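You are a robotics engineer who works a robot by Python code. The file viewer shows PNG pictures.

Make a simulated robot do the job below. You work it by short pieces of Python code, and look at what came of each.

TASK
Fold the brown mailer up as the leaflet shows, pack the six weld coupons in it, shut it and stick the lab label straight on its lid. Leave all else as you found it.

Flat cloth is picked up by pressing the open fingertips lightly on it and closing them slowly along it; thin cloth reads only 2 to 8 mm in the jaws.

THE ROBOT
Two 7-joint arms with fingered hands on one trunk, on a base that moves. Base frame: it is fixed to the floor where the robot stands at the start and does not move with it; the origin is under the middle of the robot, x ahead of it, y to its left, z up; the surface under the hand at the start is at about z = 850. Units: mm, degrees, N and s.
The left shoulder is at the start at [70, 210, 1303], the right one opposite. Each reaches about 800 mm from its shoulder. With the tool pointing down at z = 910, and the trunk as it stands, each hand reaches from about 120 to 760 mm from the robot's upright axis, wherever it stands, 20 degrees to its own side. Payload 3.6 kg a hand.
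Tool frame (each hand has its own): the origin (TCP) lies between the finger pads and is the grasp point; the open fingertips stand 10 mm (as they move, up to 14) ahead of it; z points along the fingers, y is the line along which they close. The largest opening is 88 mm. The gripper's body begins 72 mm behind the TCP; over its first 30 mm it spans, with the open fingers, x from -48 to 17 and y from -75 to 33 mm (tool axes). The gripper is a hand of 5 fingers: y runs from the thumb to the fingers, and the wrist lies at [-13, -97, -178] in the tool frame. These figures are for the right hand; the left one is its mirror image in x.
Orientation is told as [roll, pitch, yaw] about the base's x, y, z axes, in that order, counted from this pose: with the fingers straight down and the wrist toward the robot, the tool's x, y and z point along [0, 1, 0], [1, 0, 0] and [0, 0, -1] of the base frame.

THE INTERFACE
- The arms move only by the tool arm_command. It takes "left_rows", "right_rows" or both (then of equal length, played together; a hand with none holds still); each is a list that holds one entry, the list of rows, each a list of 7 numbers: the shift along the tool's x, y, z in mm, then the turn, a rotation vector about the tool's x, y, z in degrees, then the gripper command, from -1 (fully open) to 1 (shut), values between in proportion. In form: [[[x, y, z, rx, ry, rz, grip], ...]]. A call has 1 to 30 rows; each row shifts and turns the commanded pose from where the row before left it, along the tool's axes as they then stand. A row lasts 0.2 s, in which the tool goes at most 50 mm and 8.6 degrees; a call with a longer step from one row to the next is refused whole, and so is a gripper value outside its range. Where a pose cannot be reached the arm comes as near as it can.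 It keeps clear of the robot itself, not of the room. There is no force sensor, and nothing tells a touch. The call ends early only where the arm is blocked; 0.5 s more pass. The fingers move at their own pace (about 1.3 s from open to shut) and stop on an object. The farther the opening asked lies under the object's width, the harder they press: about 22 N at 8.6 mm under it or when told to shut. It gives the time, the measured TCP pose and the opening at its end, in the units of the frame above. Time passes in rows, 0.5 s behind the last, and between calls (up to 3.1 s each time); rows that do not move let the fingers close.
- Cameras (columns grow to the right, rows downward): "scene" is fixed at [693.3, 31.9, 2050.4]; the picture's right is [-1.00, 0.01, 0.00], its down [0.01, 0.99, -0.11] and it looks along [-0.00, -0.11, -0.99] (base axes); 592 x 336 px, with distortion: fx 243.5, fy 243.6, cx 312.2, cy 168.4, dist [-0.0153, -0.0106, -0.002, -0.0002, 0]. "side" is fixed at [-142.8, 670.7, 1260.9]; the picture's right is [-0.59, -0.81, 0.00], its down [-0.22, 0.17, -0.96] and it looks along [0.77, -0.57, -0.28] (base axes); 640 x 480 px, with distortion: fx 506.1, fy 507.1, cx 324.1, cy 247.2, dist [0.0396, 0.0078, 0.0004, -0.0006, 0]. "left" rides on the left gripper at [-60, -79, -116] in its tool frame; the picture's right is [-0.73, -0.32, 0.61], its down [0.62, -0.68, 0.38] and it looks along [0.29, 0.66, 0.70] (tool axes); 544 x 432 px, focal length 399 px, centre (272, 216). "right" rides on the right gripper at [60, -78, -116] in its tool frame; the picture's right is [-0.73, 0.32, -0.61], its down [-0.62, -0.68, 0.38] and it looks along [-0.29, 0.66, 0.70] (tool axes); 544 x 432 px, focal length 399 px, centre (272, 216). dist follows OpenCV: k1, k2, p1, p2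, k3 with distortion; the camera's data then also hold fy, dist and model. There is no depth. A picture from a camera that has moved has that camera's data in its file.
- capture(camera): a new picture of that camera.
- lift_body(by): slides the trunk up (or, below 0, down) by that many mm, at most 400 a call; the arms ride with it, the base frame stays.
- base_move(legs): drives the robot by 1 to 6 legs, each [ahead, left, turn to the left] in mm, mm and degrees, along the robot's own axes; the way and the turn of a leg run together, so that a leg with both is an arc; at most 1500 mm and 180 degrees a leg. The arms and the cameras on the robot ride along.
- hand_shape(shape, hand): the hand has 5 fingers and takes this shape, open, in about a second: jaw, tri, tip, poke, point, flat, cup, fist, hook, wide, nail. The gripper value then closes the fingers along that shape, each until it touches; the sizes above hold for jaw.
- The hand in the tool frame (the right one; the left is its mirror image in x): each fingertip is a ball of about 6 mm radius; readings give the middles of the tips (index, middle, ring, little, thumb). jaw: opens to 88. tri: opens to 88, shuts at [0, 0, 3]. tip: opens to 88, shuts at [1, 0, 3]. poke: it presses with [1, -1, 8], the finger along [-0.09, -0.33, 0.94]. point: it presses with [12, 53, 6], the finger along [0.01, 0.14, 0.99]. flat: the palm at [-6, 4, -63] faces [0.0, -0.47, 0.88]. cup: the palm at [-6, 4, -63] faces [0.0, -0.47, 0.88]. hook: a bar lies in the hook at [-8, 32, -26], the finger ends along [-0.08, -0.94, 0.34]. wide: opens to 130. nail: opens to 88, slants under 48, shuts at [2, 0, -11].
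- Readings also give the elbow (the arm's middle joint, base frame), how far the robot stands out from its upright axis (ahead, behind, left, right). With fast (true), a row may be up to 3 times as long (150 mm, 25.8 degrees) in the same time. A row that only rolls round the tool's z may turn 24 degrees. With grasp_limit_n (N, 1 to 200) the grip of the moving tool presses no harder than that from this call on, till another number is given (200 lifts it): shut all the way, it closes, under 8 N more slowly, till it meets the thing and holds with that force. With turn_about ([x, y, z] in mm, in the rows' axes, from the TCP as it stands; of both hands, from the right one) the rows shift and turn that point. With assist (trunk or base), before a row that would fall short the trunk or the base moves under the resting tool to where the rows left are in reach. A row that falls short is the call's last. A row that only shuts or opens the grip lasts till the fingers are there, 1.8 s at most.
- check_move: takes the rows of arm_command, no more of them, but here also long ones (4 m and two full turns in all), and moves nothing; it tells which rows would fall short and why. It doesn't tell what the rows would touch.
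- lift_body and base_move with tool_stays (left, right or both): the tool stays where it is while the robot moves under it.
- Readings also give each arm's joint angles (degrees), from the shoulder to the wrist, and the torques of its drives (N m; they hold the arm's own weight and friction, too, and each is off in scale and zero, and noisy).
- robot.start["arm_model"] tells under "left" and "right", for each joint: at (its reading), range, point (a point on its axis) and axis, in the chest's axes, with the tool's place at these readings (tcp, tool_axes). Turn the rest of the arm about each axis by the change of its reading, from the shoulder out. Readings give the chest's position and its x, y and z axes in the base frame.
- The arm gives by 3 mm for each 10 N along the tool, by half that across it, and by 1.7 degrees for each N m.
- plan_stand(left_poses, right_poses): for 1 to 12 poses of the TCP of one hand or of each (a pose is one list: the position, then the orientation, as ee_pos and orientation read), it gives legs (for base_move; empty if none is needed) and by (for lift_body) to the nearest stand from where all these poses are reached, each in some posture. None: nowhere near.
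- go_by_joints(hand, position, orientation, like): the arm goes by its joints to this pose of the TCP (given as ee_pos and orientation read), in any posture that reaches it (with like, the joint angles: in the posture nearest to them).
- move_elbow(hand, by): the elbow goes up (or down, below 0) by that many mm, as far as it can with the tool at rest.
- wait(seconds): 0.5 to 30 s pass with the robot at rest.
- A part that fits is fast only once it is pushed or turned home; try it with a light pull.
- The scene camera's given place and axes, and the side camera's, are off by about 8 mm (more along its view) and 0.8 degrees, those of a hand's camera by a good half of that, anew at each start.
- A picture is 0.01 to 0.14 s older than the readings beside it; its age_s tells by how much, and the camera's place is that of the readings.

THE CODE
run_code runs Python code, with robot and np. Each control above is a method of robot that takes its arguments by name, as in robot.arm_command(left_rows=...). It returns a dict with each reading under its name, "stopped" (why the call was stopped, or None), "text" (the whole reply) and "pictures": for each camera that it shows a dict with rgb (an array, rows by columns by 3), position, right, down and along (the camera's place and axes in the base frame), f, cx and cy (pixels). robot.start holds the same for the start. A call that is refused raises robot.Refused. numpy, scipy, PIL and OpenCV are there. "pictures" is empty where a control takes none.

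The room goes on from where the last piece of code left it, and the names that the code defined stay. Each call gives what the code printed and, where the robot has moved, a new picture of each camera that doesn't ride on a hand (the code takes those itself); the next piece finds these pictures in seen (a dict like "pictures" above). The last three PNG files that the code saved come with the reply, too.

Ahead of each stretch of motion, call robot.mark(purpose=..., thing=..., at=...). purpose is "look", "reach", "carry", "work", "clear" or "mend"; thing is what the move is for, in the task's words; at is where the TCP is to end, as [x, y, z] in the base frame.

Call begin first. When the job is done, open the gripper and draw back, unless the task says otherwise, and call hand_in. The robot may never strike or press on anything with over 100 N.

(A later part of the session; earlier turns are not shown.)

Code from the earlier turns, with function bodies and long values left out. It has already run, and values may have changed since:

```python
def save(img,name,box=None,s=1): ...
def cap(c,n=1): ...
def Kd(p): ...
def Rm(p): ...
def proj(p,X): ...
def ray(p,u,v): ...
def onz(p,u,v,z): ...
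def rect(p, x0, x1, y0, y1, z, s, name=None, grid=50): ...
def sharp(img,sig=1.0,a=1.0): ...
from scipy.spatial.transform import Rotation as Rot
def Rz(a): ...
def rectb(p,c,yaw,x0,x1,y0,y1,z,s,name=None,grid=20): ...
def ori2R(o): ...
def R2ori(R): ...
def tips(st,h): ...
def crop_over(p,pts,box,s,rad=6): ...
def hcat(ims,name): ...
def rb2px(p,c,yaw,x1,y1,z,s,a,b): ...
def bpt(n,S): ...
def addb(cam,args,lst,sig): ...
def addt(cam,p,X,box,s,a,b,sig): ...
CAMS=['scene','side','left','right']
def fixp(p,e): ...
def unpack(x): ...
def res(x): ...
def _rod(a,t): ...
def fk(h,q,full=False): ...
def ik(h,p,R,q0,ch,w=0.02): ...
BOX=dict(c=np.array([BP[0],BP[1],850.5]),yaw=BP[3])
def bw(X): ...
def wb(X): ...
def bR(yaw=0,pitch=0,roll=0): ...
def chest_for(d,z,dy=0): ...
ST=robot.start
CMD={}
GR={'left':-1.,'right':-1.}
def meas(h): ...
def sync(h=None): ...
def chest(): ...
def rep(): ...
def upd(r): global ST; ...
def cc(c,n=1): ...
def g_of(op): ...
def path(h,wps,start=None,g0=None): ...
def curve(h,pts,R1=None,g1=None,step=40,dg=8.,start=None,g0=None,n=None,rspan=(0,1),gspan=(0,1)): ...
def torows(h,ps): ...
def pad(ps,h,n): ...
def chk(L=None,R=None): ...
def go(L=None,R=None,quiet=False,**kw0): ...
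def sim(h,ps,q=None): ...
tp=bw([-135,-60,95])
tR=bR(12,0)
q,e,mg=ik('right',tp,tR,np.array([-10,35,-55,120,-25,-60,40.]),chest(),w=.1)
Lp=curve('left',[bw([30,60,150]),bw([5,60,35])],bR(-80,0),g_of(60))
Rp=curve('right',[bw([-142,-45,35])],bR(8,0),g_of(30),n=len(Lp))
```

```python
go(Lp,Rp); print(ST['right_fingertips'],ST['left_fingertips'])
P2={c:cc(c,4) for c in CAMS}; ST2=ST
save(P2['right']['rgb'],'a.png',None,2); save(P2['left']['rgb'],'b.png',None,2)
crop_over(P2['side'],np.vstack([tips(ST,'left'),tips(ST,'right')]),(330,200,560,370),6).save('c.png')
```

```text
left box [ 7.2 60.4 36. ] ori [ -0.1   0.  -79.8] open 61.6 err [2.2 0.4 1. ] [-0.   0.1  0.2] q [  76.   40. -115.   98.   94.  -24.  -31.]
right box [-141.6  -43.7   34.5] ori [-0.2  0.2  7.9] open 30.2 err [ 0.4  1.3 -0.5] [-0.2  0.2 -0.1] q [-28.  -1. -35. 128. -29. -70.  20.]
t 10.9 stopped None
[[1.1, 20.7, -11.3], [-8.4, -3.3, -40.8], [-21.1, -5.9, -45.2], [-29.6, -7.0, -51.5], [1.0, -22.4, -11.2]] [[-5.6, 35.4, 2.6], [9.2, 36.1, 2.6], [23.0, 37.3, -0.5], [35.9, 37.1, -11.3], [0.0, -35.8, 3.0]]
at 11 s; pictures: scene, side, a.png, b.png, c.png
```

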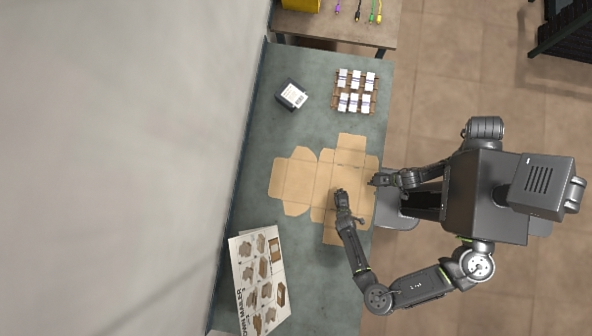

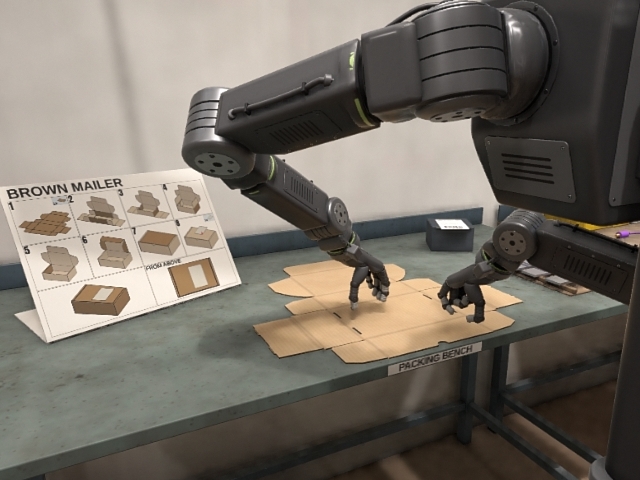

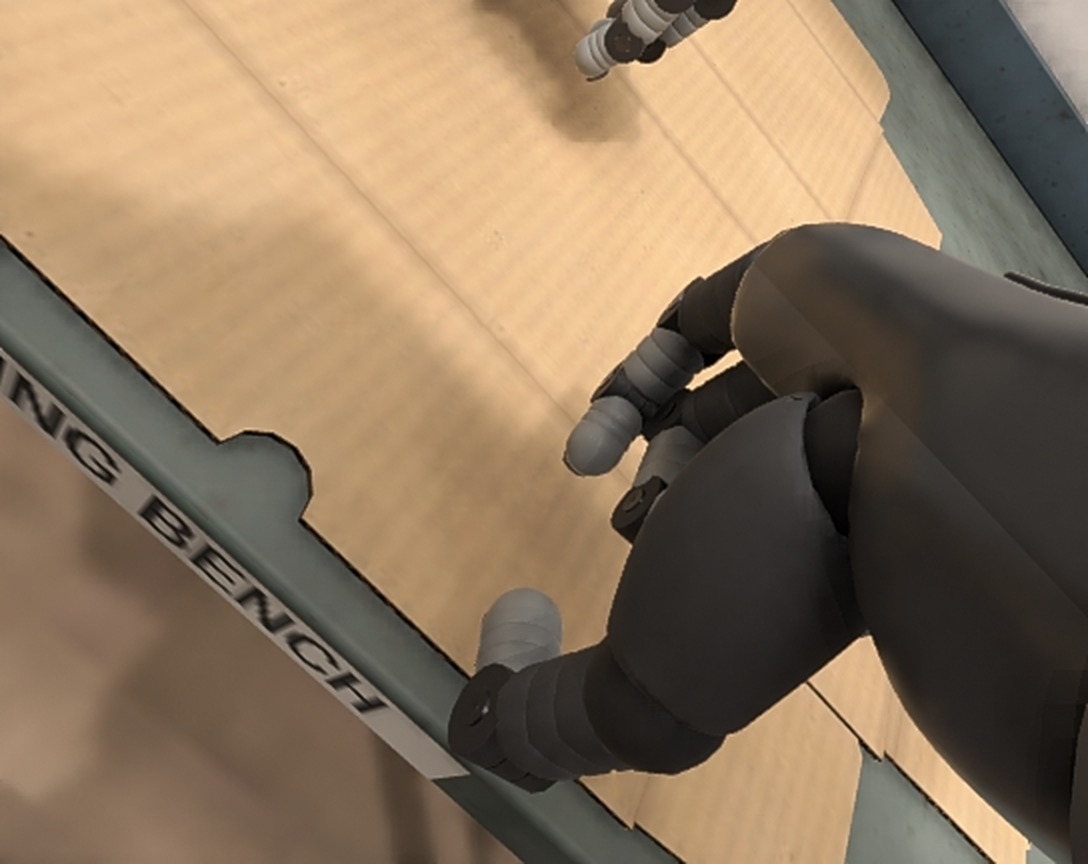

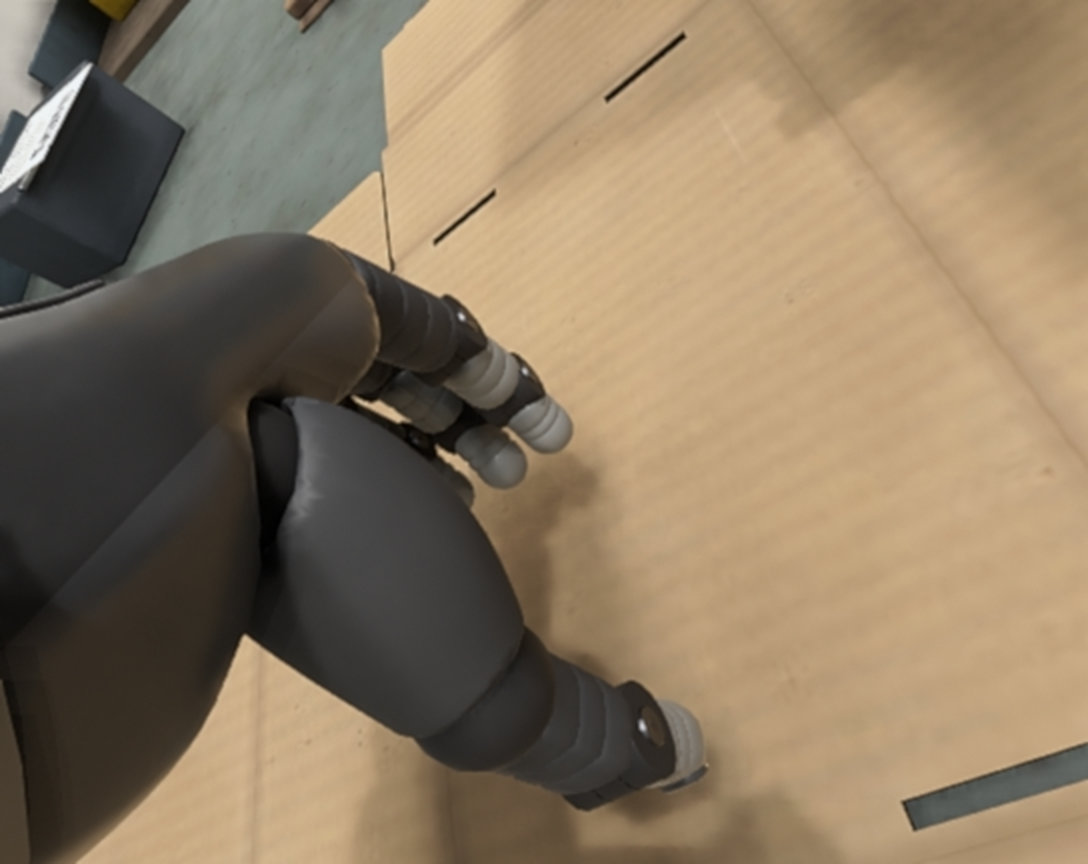

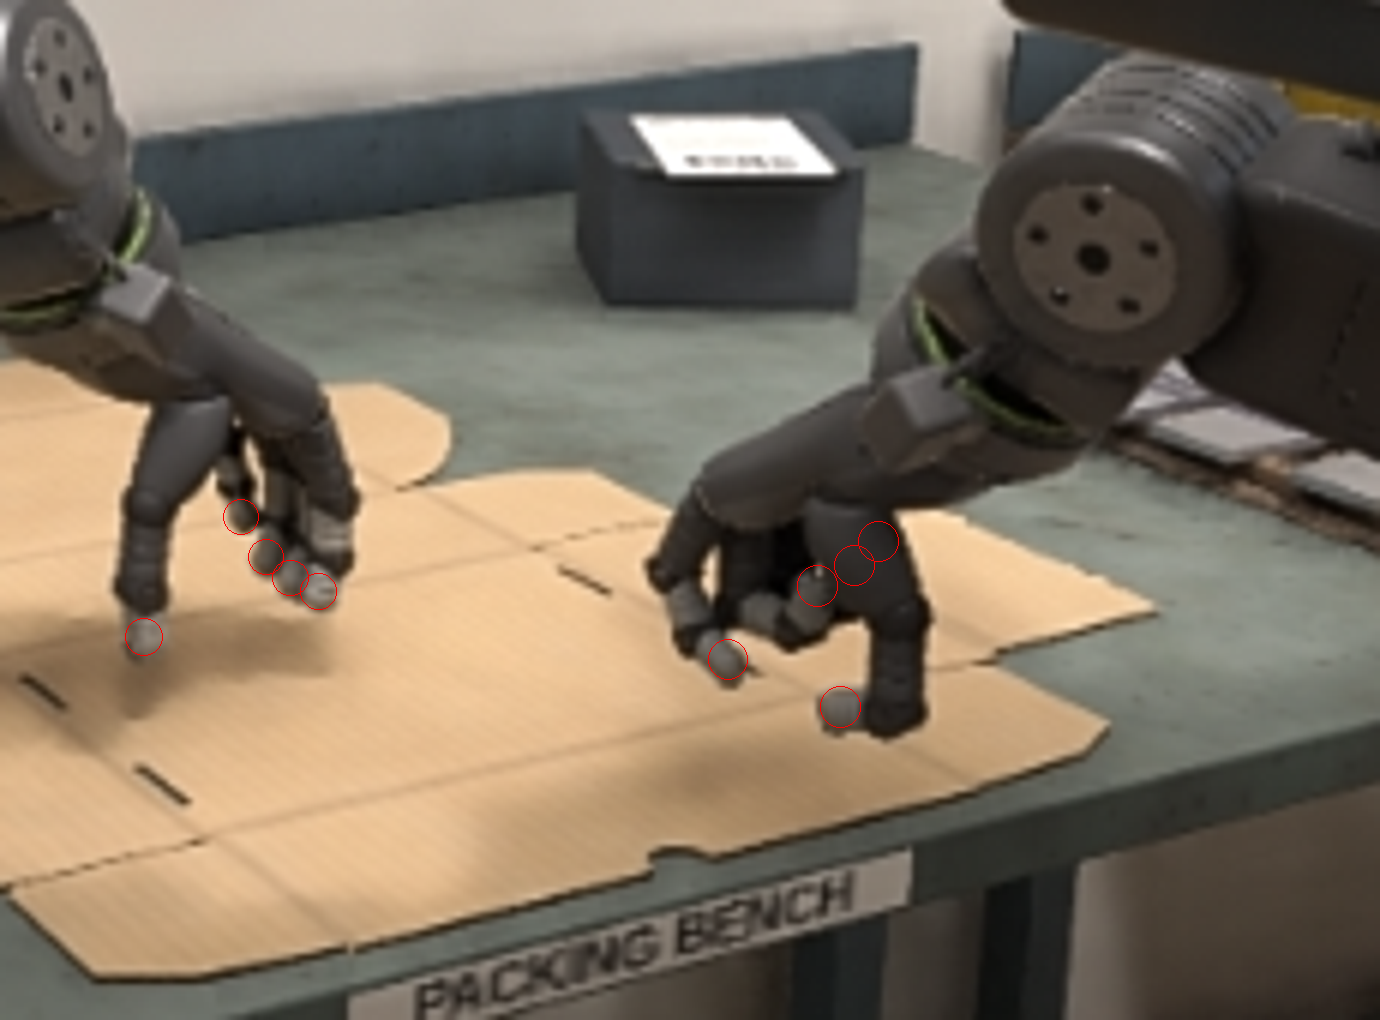

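```python
T=np.vstack([tips(ST,'left'),tips(ST,'right')])
def vis(p,T): return [X for X in T if (X-p['position'])@p['along']>20]
hcat([crop_over(P2['left'],vis(P2['left'],T),(300,330,380,410),7),crop_over(P2['right'],vis(P2['right'],T),(275,0,335,60),9),crop_over(cc('side',20),T,(435,295,495,330),9)],'a.png')
rectb(P2['right'],BOX['c'],BOX['yaw'],-190,-40,-140,100,852.3,6,'b.png',10)
rectb(P2['left'],BOX['c'],BOX['yaw'],-100,100,-200,130,852.3,4,'c.png',20)
```

```text
at 11 s; pictures: a.png, b.png, c.png
```

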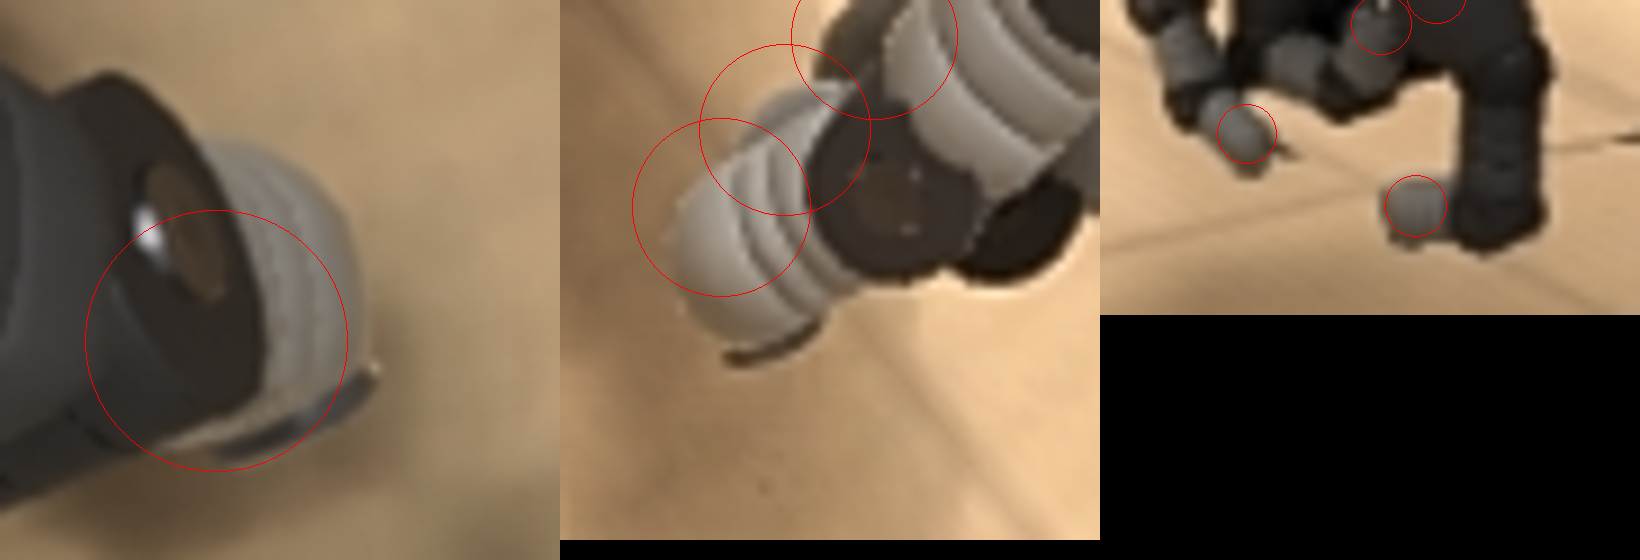

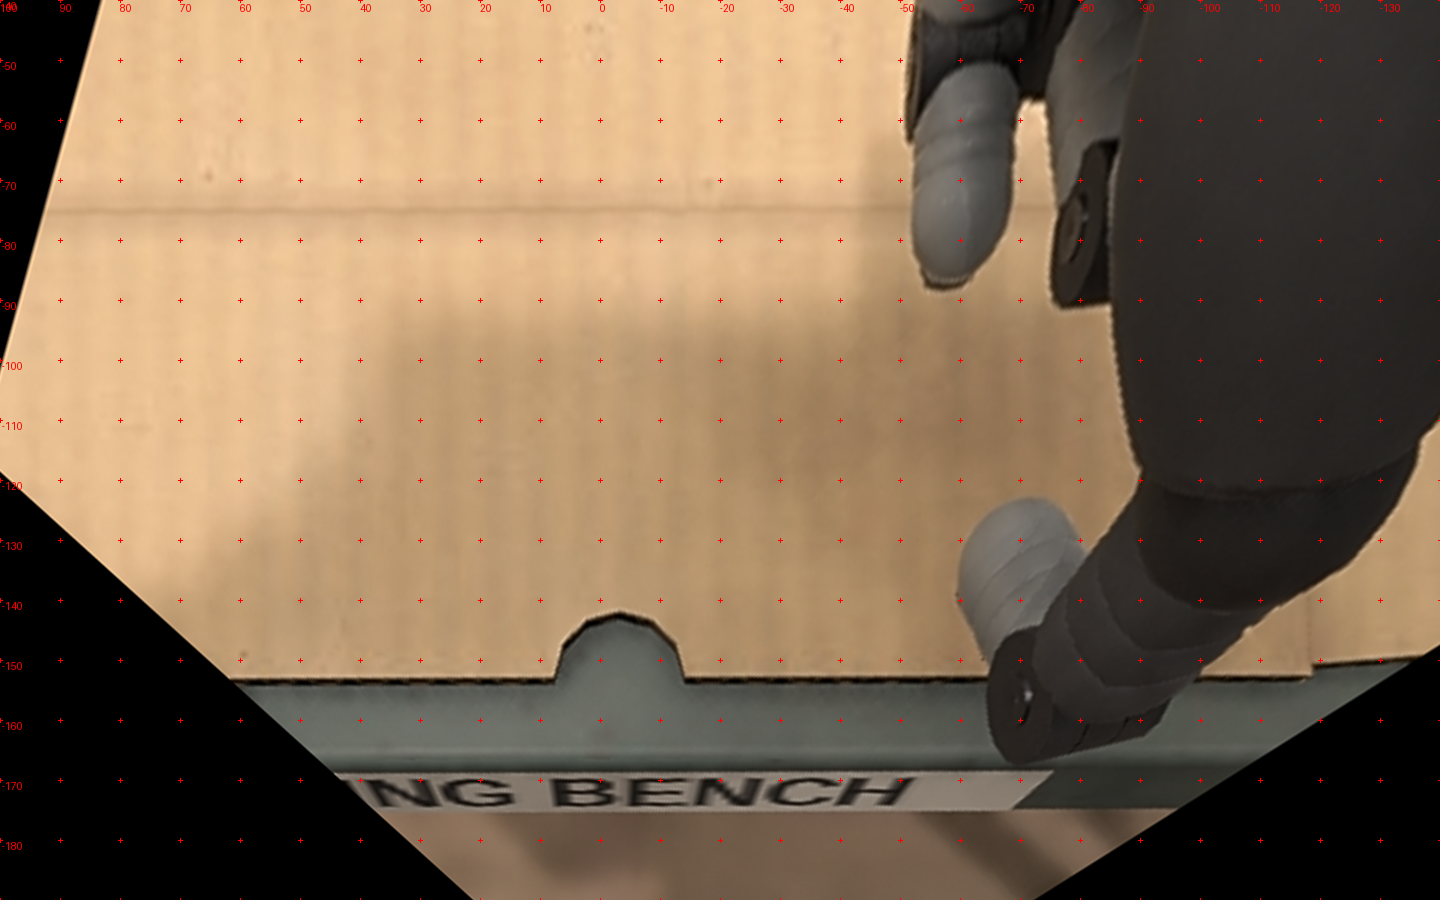

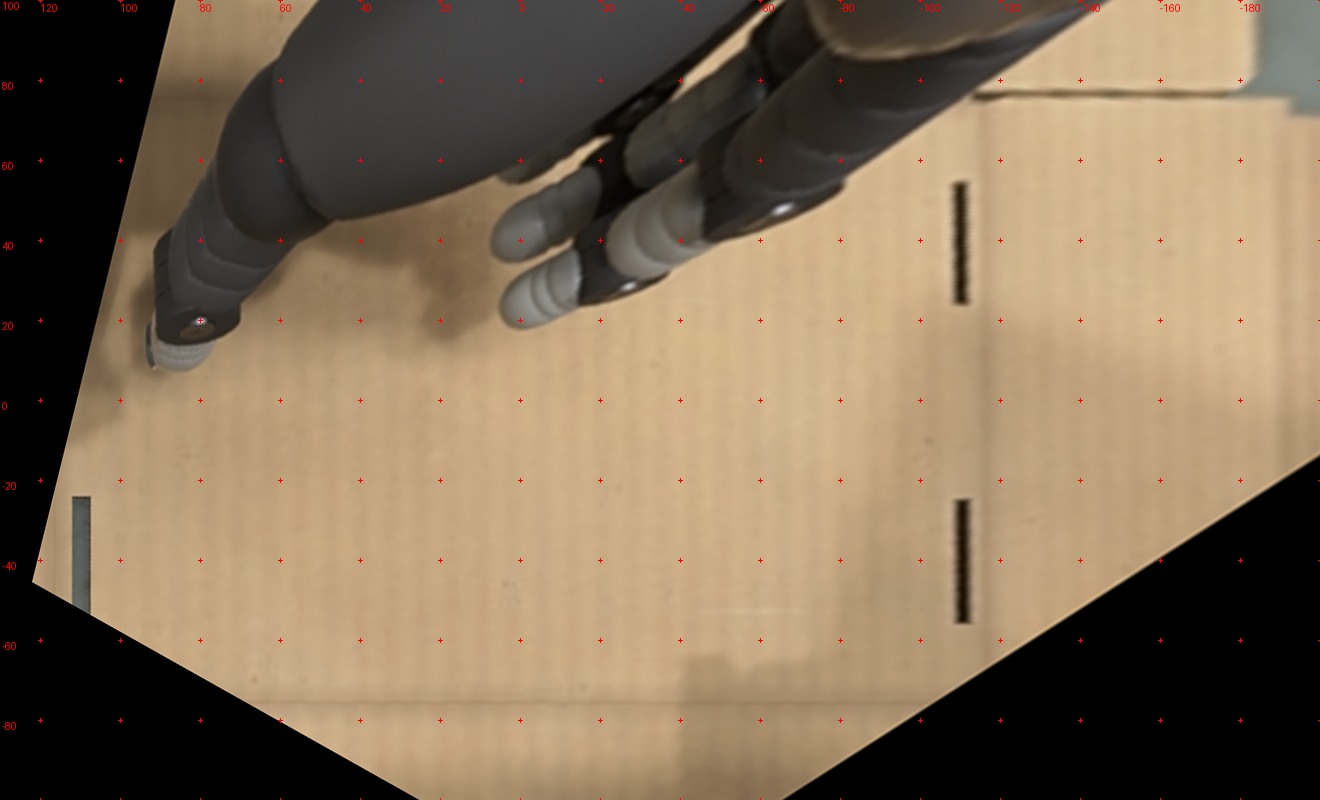

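```python
NT=np.array([1,-19.7,-2.8])   # thumb nail tip, right hand, opening 30
def at(tl,X,R): return bw(X)-R@np.array(tl,float)
Rr=bR(3,-5)
robot.mark(purpose='reach',thing='front wall of the mailer',at=list(at(NT,[-158,-45,-1],Rr)))
Lp=path('left',[(bw([3,60,14]),None,None,11),(bw([3,60,8]),None,None,3)])
Rp=path('right',[(at(NT,[-158,-45,5],Rr),Rr,None,17),(at(NT,[-158,-45,-1],Rr),None,None,3)])
go(Lp,Rp); print(ST['right_fingertips'],ST['left_fingertips']); print(ST['right_joint torques'],ST2['right_joint torques'])
def look(cams=('right','left'),sidebox=(330,200,560,370),ss=5,n=3):
    global PC
    PC={c:cc(c,n) for c in CAMS}; T=np.vstack([tips(ST,'left'),tips(ST,'right')])
    hcat([crop_over(PC[c],[],(0,0,544,432),1.5 if len(cams)>1 else 2) for c in cams],'a.png')
    crop_over(PC['side'],[],sidebox,ss).save('b.png')
look(('right',))
```

```text
left box [ 2.7 60.  10.8] ori [ -0.1  -0.1 -79.7] open 61.5 err [-0.3 -0.   2.8] [-0.1  0.1  0.3] q [  72.   38. -115.   94.   95.  -22.  -35.]
right box [-138.2  -45.4   -3. ] ori [ 0.  -5.1  2.9] open 30.2 err [-0.1 -0.5 -0.9] [ 0.  -0.1 -0.1] q [-25.   7. -40. 120. -37. -62.  40.]
t 12.1 stopped None
[[1.1, 20.7, -11.3], [-8.4, -3.3, -40.8], [-21.1, -5.9, -45.2], [-29.6, -7.0, -51.5], [1.0, -22.4, -11.2]] [[-5.6, 35.4, 2.6], [9.2, 36.1, 2.6], [23.0, 37.3, -0.5], [35.9, 37.1, -11.3], [0.7, -38.5, 3.4]]
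[0.29, -1.62, -0.85, 5.74, -0.17, 0.45, -0.05] [-0.3, -2.53, -1.4, 5.8, -0.1, 0.46, -0.02]
at 12 s; pictures: scene, side, a.png, b.png
```

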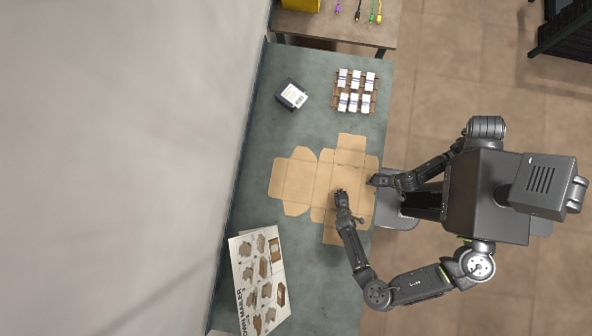

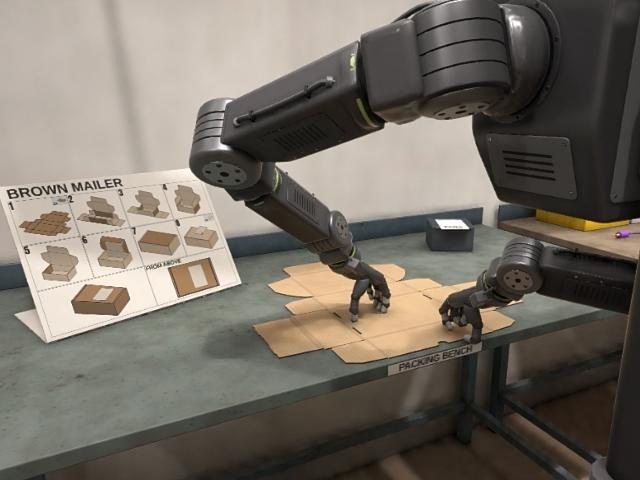

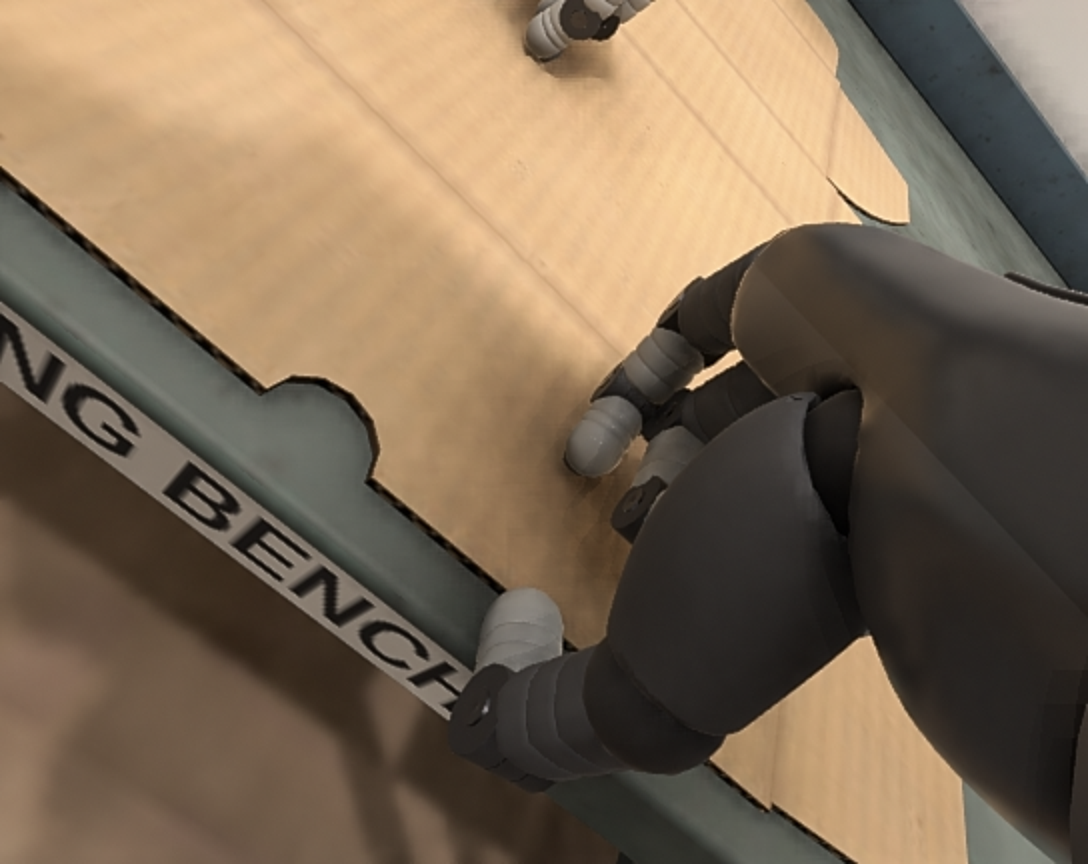

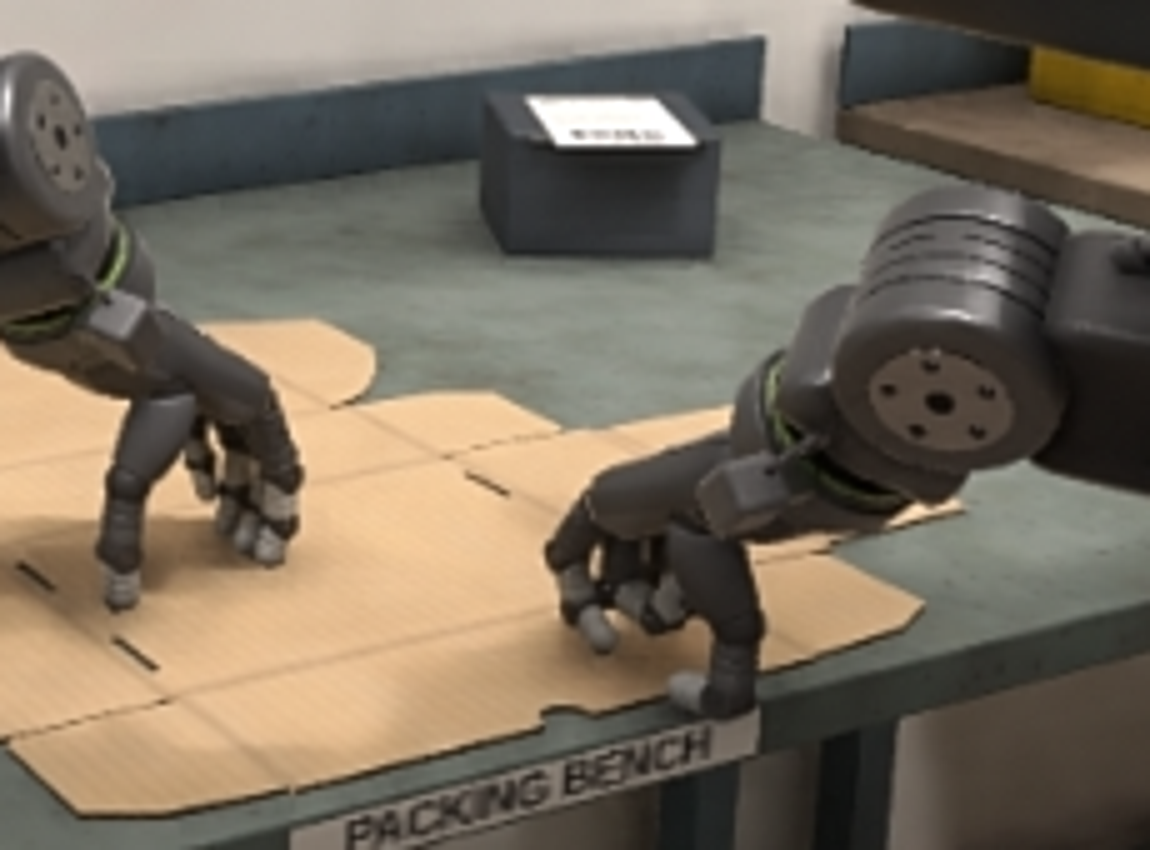

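```python
robot.mark(purpose='work',thing='front wall of the mailer',at=list(at(NT,[-151,-45,-3],Rr)))
Rp=path('right',[(at(NT,[-158,-45,-3],Rr),None,None,-1),(at(NT,[-151,-45,-3],Rr),None,None,3)])
go(None,Rp); print(ST['right_fingertips'],ST['left_fingertips']); print(ST['right_joint torques'])
look(('right',),(400,270,520,360),9)
```

```text
left box [ 2.6 59.8 10.7] ori [ -0.1  -0.5 -79.6] open 58.1 err [-0.4 -0.2  2.7] [-0.5  0.   0.4] q [  72.   38. -115.   94.   95.  -21.  -35.]
right box [-131.4  -44.6   -3.4] ori [ 0.  -5.   2.9] open 31.2 err [-0.3  0.4  0.7] [ 0.   0.  -0.1] q [-21.  10. -42. 119. -35. -64.  44.]
t 13.5 stopped None
[[1.1, 20.7, -11.3], [-8.4, -3.3, -40.8], [-21.1, -5.9, -45.2], [-29.6, -7.0, -51.5], [0.9, -23.3, -12.3]] [[-5.6, 35.4, 2.6], [10.0, 35.2, 2.9], [23.0, 37.3, -0.5], [35.9, 37.1, -11.3], [-0.2, -37.5, 2.3]]
[1.46, -1.19, 0.31, 5.16, -0.5, 0.7, 0.04]
at 14 s; pictures: scene, side, a.png, b.png
```

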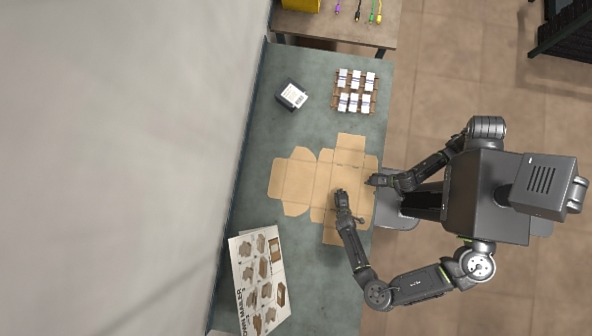

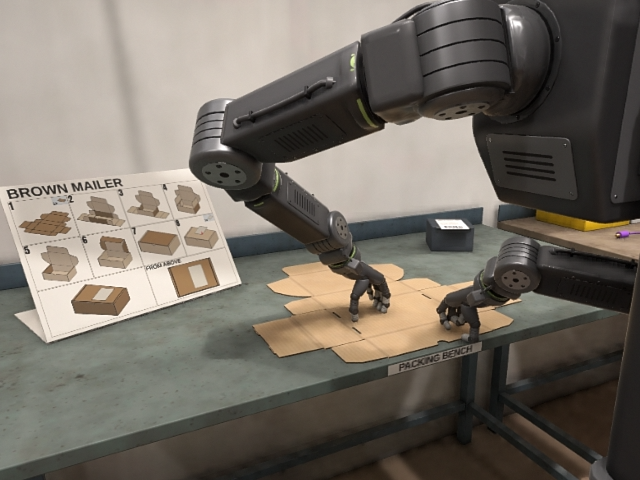

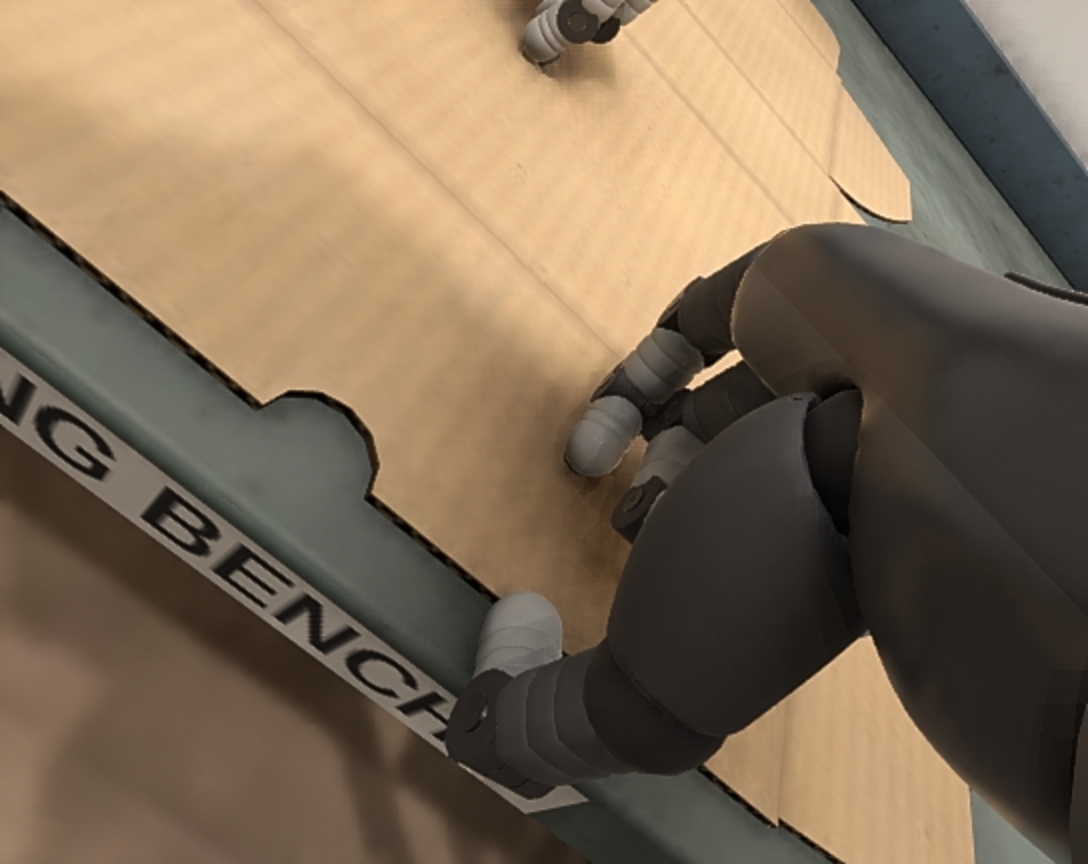

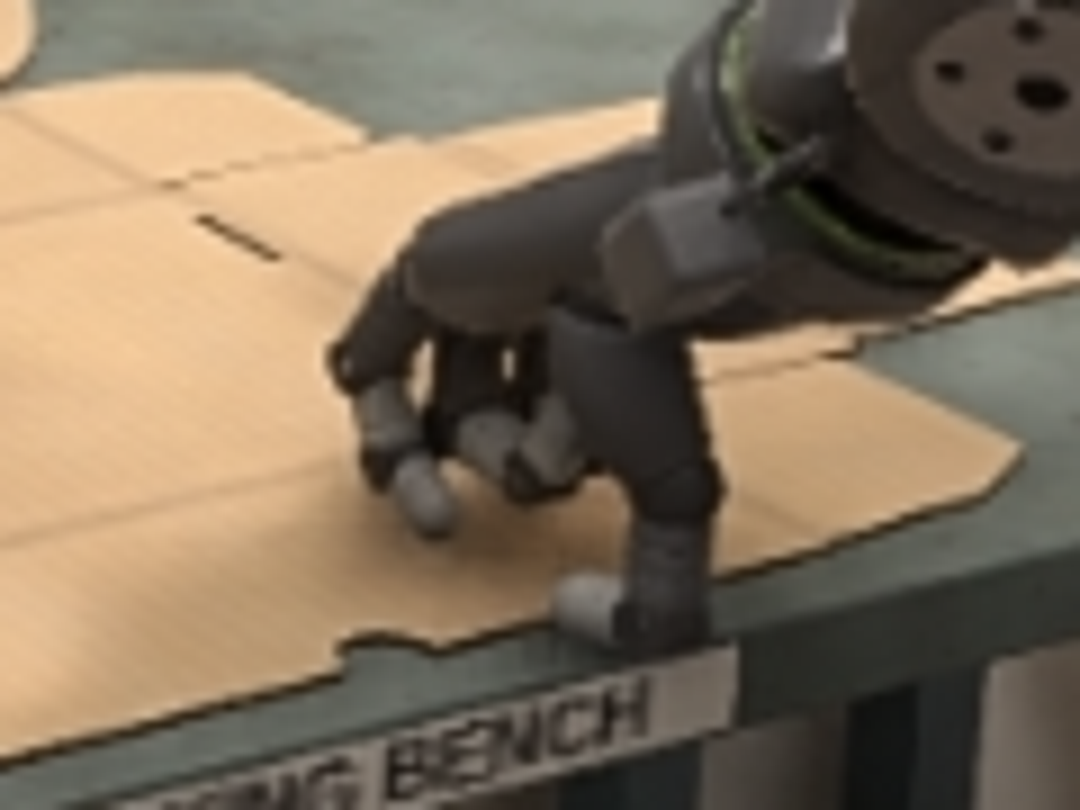

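```python
rectb(PC['right'],BOX['c'],BOX['yaw'],-190,-40,-140,100,851.5,5,'c.png',10)
def arcF(th,r,X0=-73,Y=-45,Z0=0): return [X0-r*np.cos(np.radians(th)),Y,Z0+r*np.sin(np.radians(th))]
robot.mark(purpose='work',thing='front wall of the mailer',at=list(at(NT,arcF(15,77.3),Rr)))
Rp=path('right',[(at(NT,arcF(t,77.3),Rr),None,None,-1) for t in (0,3,7,11,15)])
go(None,Rp); print(ST['right_fingertips'])
look(('right',),(330,240,540,380),6)
```

```text
left box [ 3.9 59.4 11.5] ori [ -0.1  -0.6 -79.7] open 58.2 err [ 0.9 -0.6  3.5] [-0.6 -0.   0.3] q [  72.   38. -115.   94.   95.  -21.  -35.]
right box [-127.5  -44.2   18.1] ori [-0.1 -5.1  2.9] open 30.6 err [ 0.3  0.8 -0.8] [-0.1 -0.1 -0.1] q [-21.   9. -42. 123. -34. -68.  41.]
t 15.2 stopped None
[[1.1, 20.7, -11.3], [-8.4, -3.3, -40.8], [-21.1, -5.9, -45.2], [-29.6, -7.0, -51.5], [1.0, -21.1, -12.2]]
at 15 s; pictures: scene, side, c.png, a.png, b.png
```

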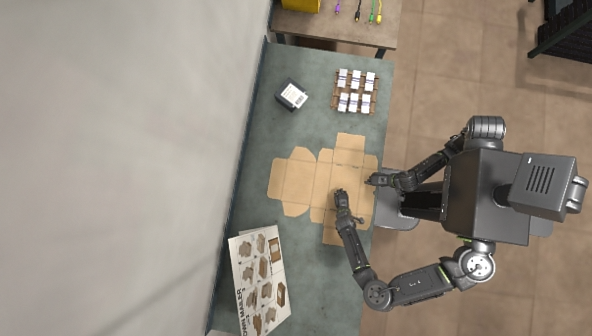

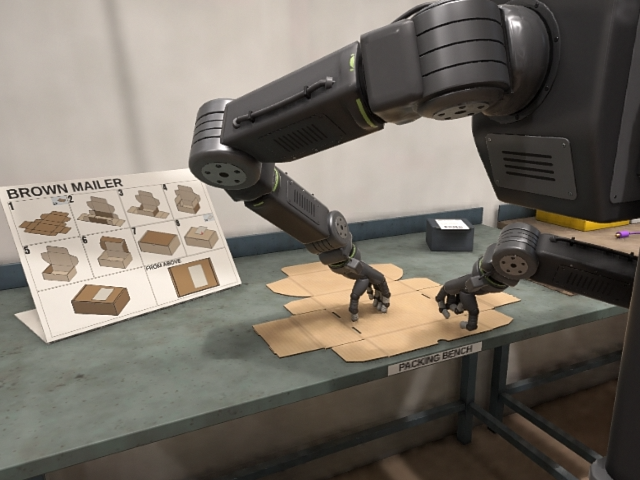

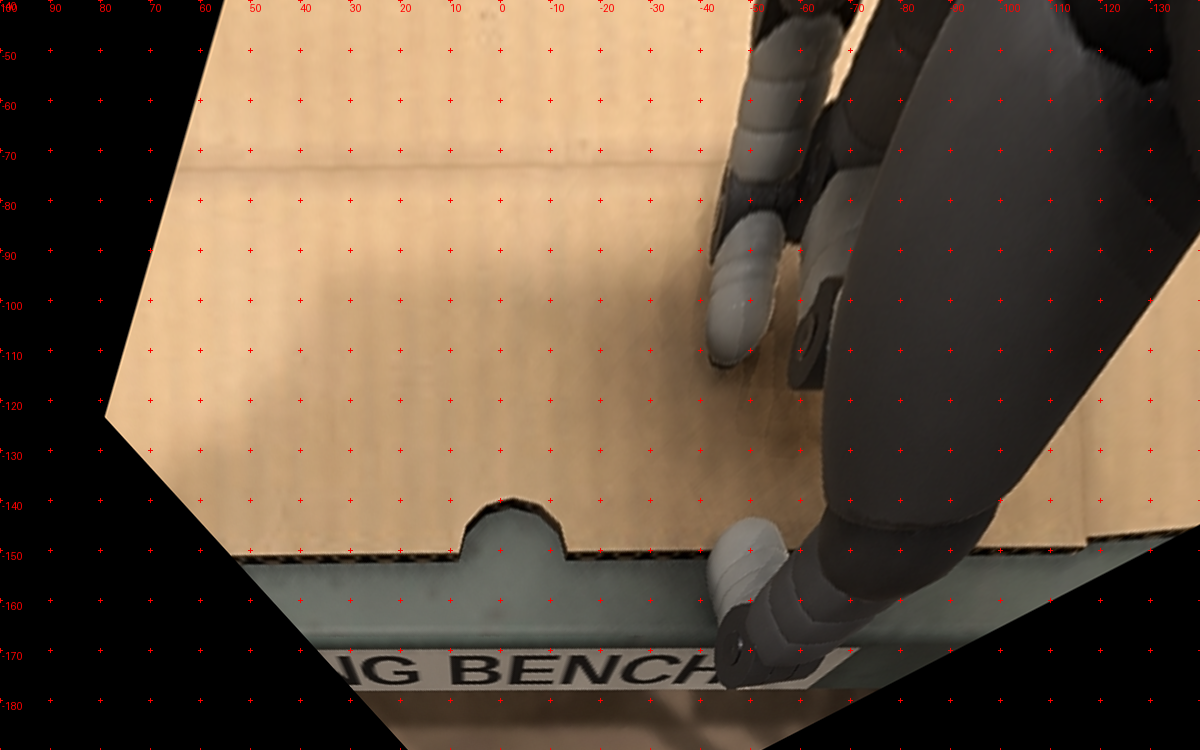

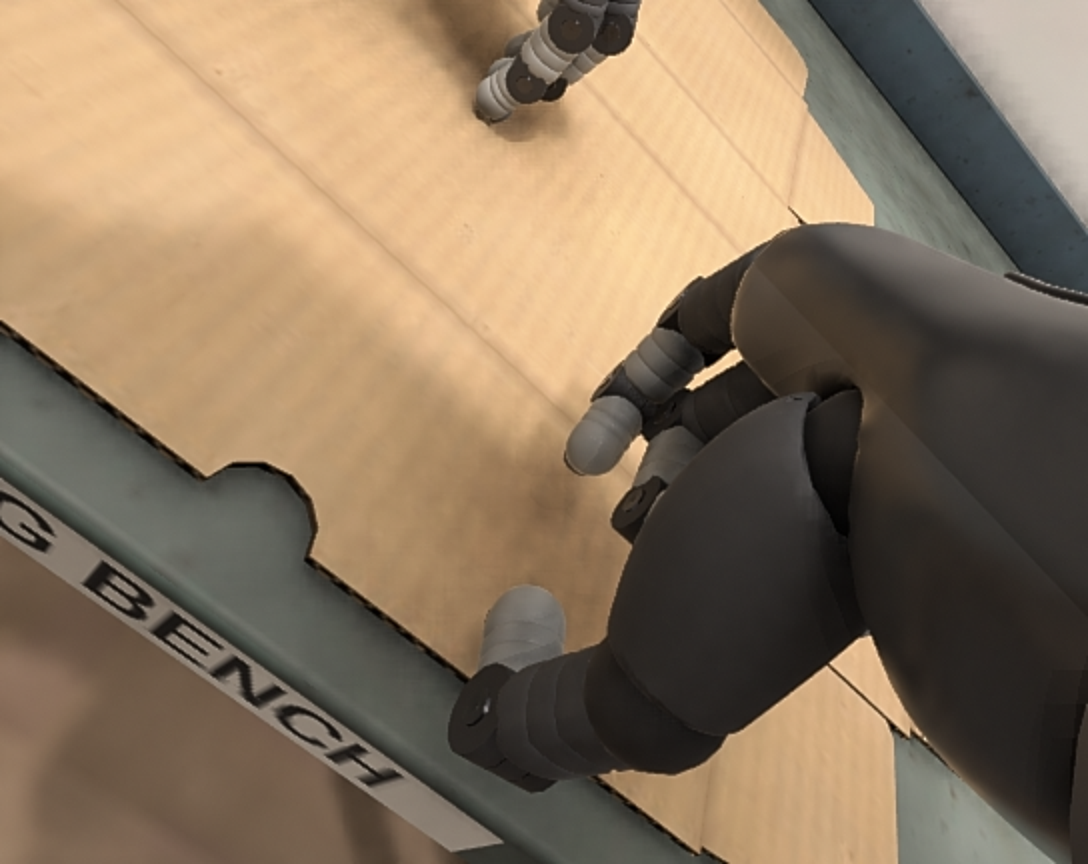

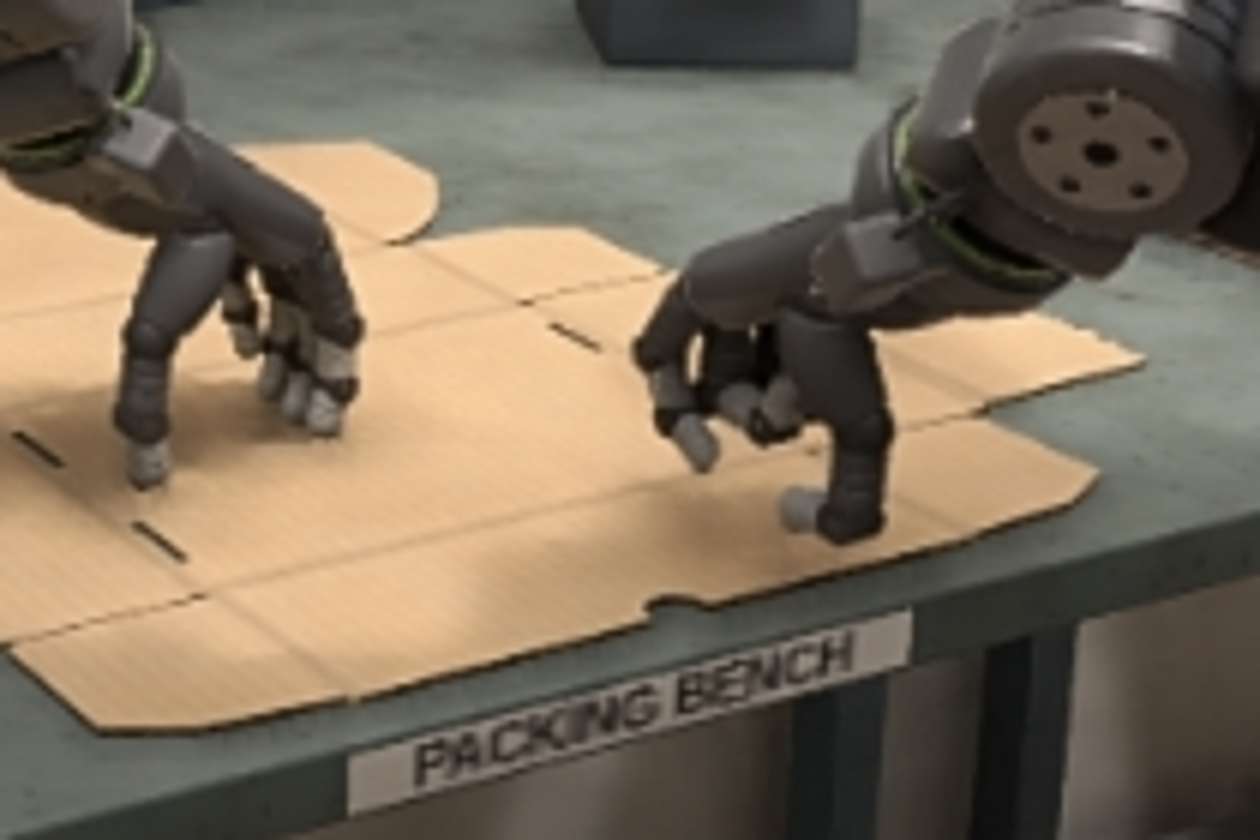

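```python
TB=np.array([1,-22.4,-11.2])  # thumb ball, nail shape, opening 30
Rr=bR(25,-22)
Rp=curve('right',[at(TB,[-200,-50,35],Rr),at(TB,[-208,-50,12],Rr)],Rr,n=7)
Lp=path('left',[(CMD['left'][0]+Rz(BOX['yaw'])@[-42,0,0],None,None,-7)])
r=chk(Lp,Rp+path('right',[(at(TB,[-205,-50,-10],Rr),None,None,20),(at(TB,[-180,-50,-10],Rr),None,None,20)],start=Rp[-1][:2]))
if 'every row' in r['text']:
    robot.mark(purpose='work',thing='brown mailer, drawn over the bench edge',at=list(Lp[-1][0]))
    go(Lp,Rp); look(('right',),(330,240,560,400),5)
    rectb(PC['right'],BOX['c'],BOX['yaw'],-230,-80,-140,100,851.5,5,'c.png',10)
```

```text
11 rows: every row is in reach
left fingertips at the last pose, as now bent (base frame): [[507.0, 16.0, 856.0], [521.0, 16.0, 856.0], [535.0, 15.0, 859.0], [548.0, 15.0, 870.0], [513.0, 89.0, 857.0]]
right fingertips at the last pose, as now bent (base frame): [[393.0, -20.0, 856.0], [363.0, -38.0, 874.0], [362.0, -51.0, 879.0], [361.0, -61.0, 884.0], [355.0, -30.0, 842.0]]
left box [-38.3  60.3  12.6] ori [  0.4  -0.5 -79.7] open 58.4 err [0.7 0.3 4.6] [-0.4 -0.5  0.3] q [  72.   42. -119.  103.   74.  -18.  -15.]
right box [-183.4  -39.7   10.1] ori [  0.1 -21.9  24.7] open 30.6 err [1.5 0.7 0.1] [ 0.   0.1 -0.2] q [-30.  26. -47. 123. -48. -36.  52.]
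t 17.2 stopped None
at 17 s; pictures: scene, side, a.png, b.png, c.png
```

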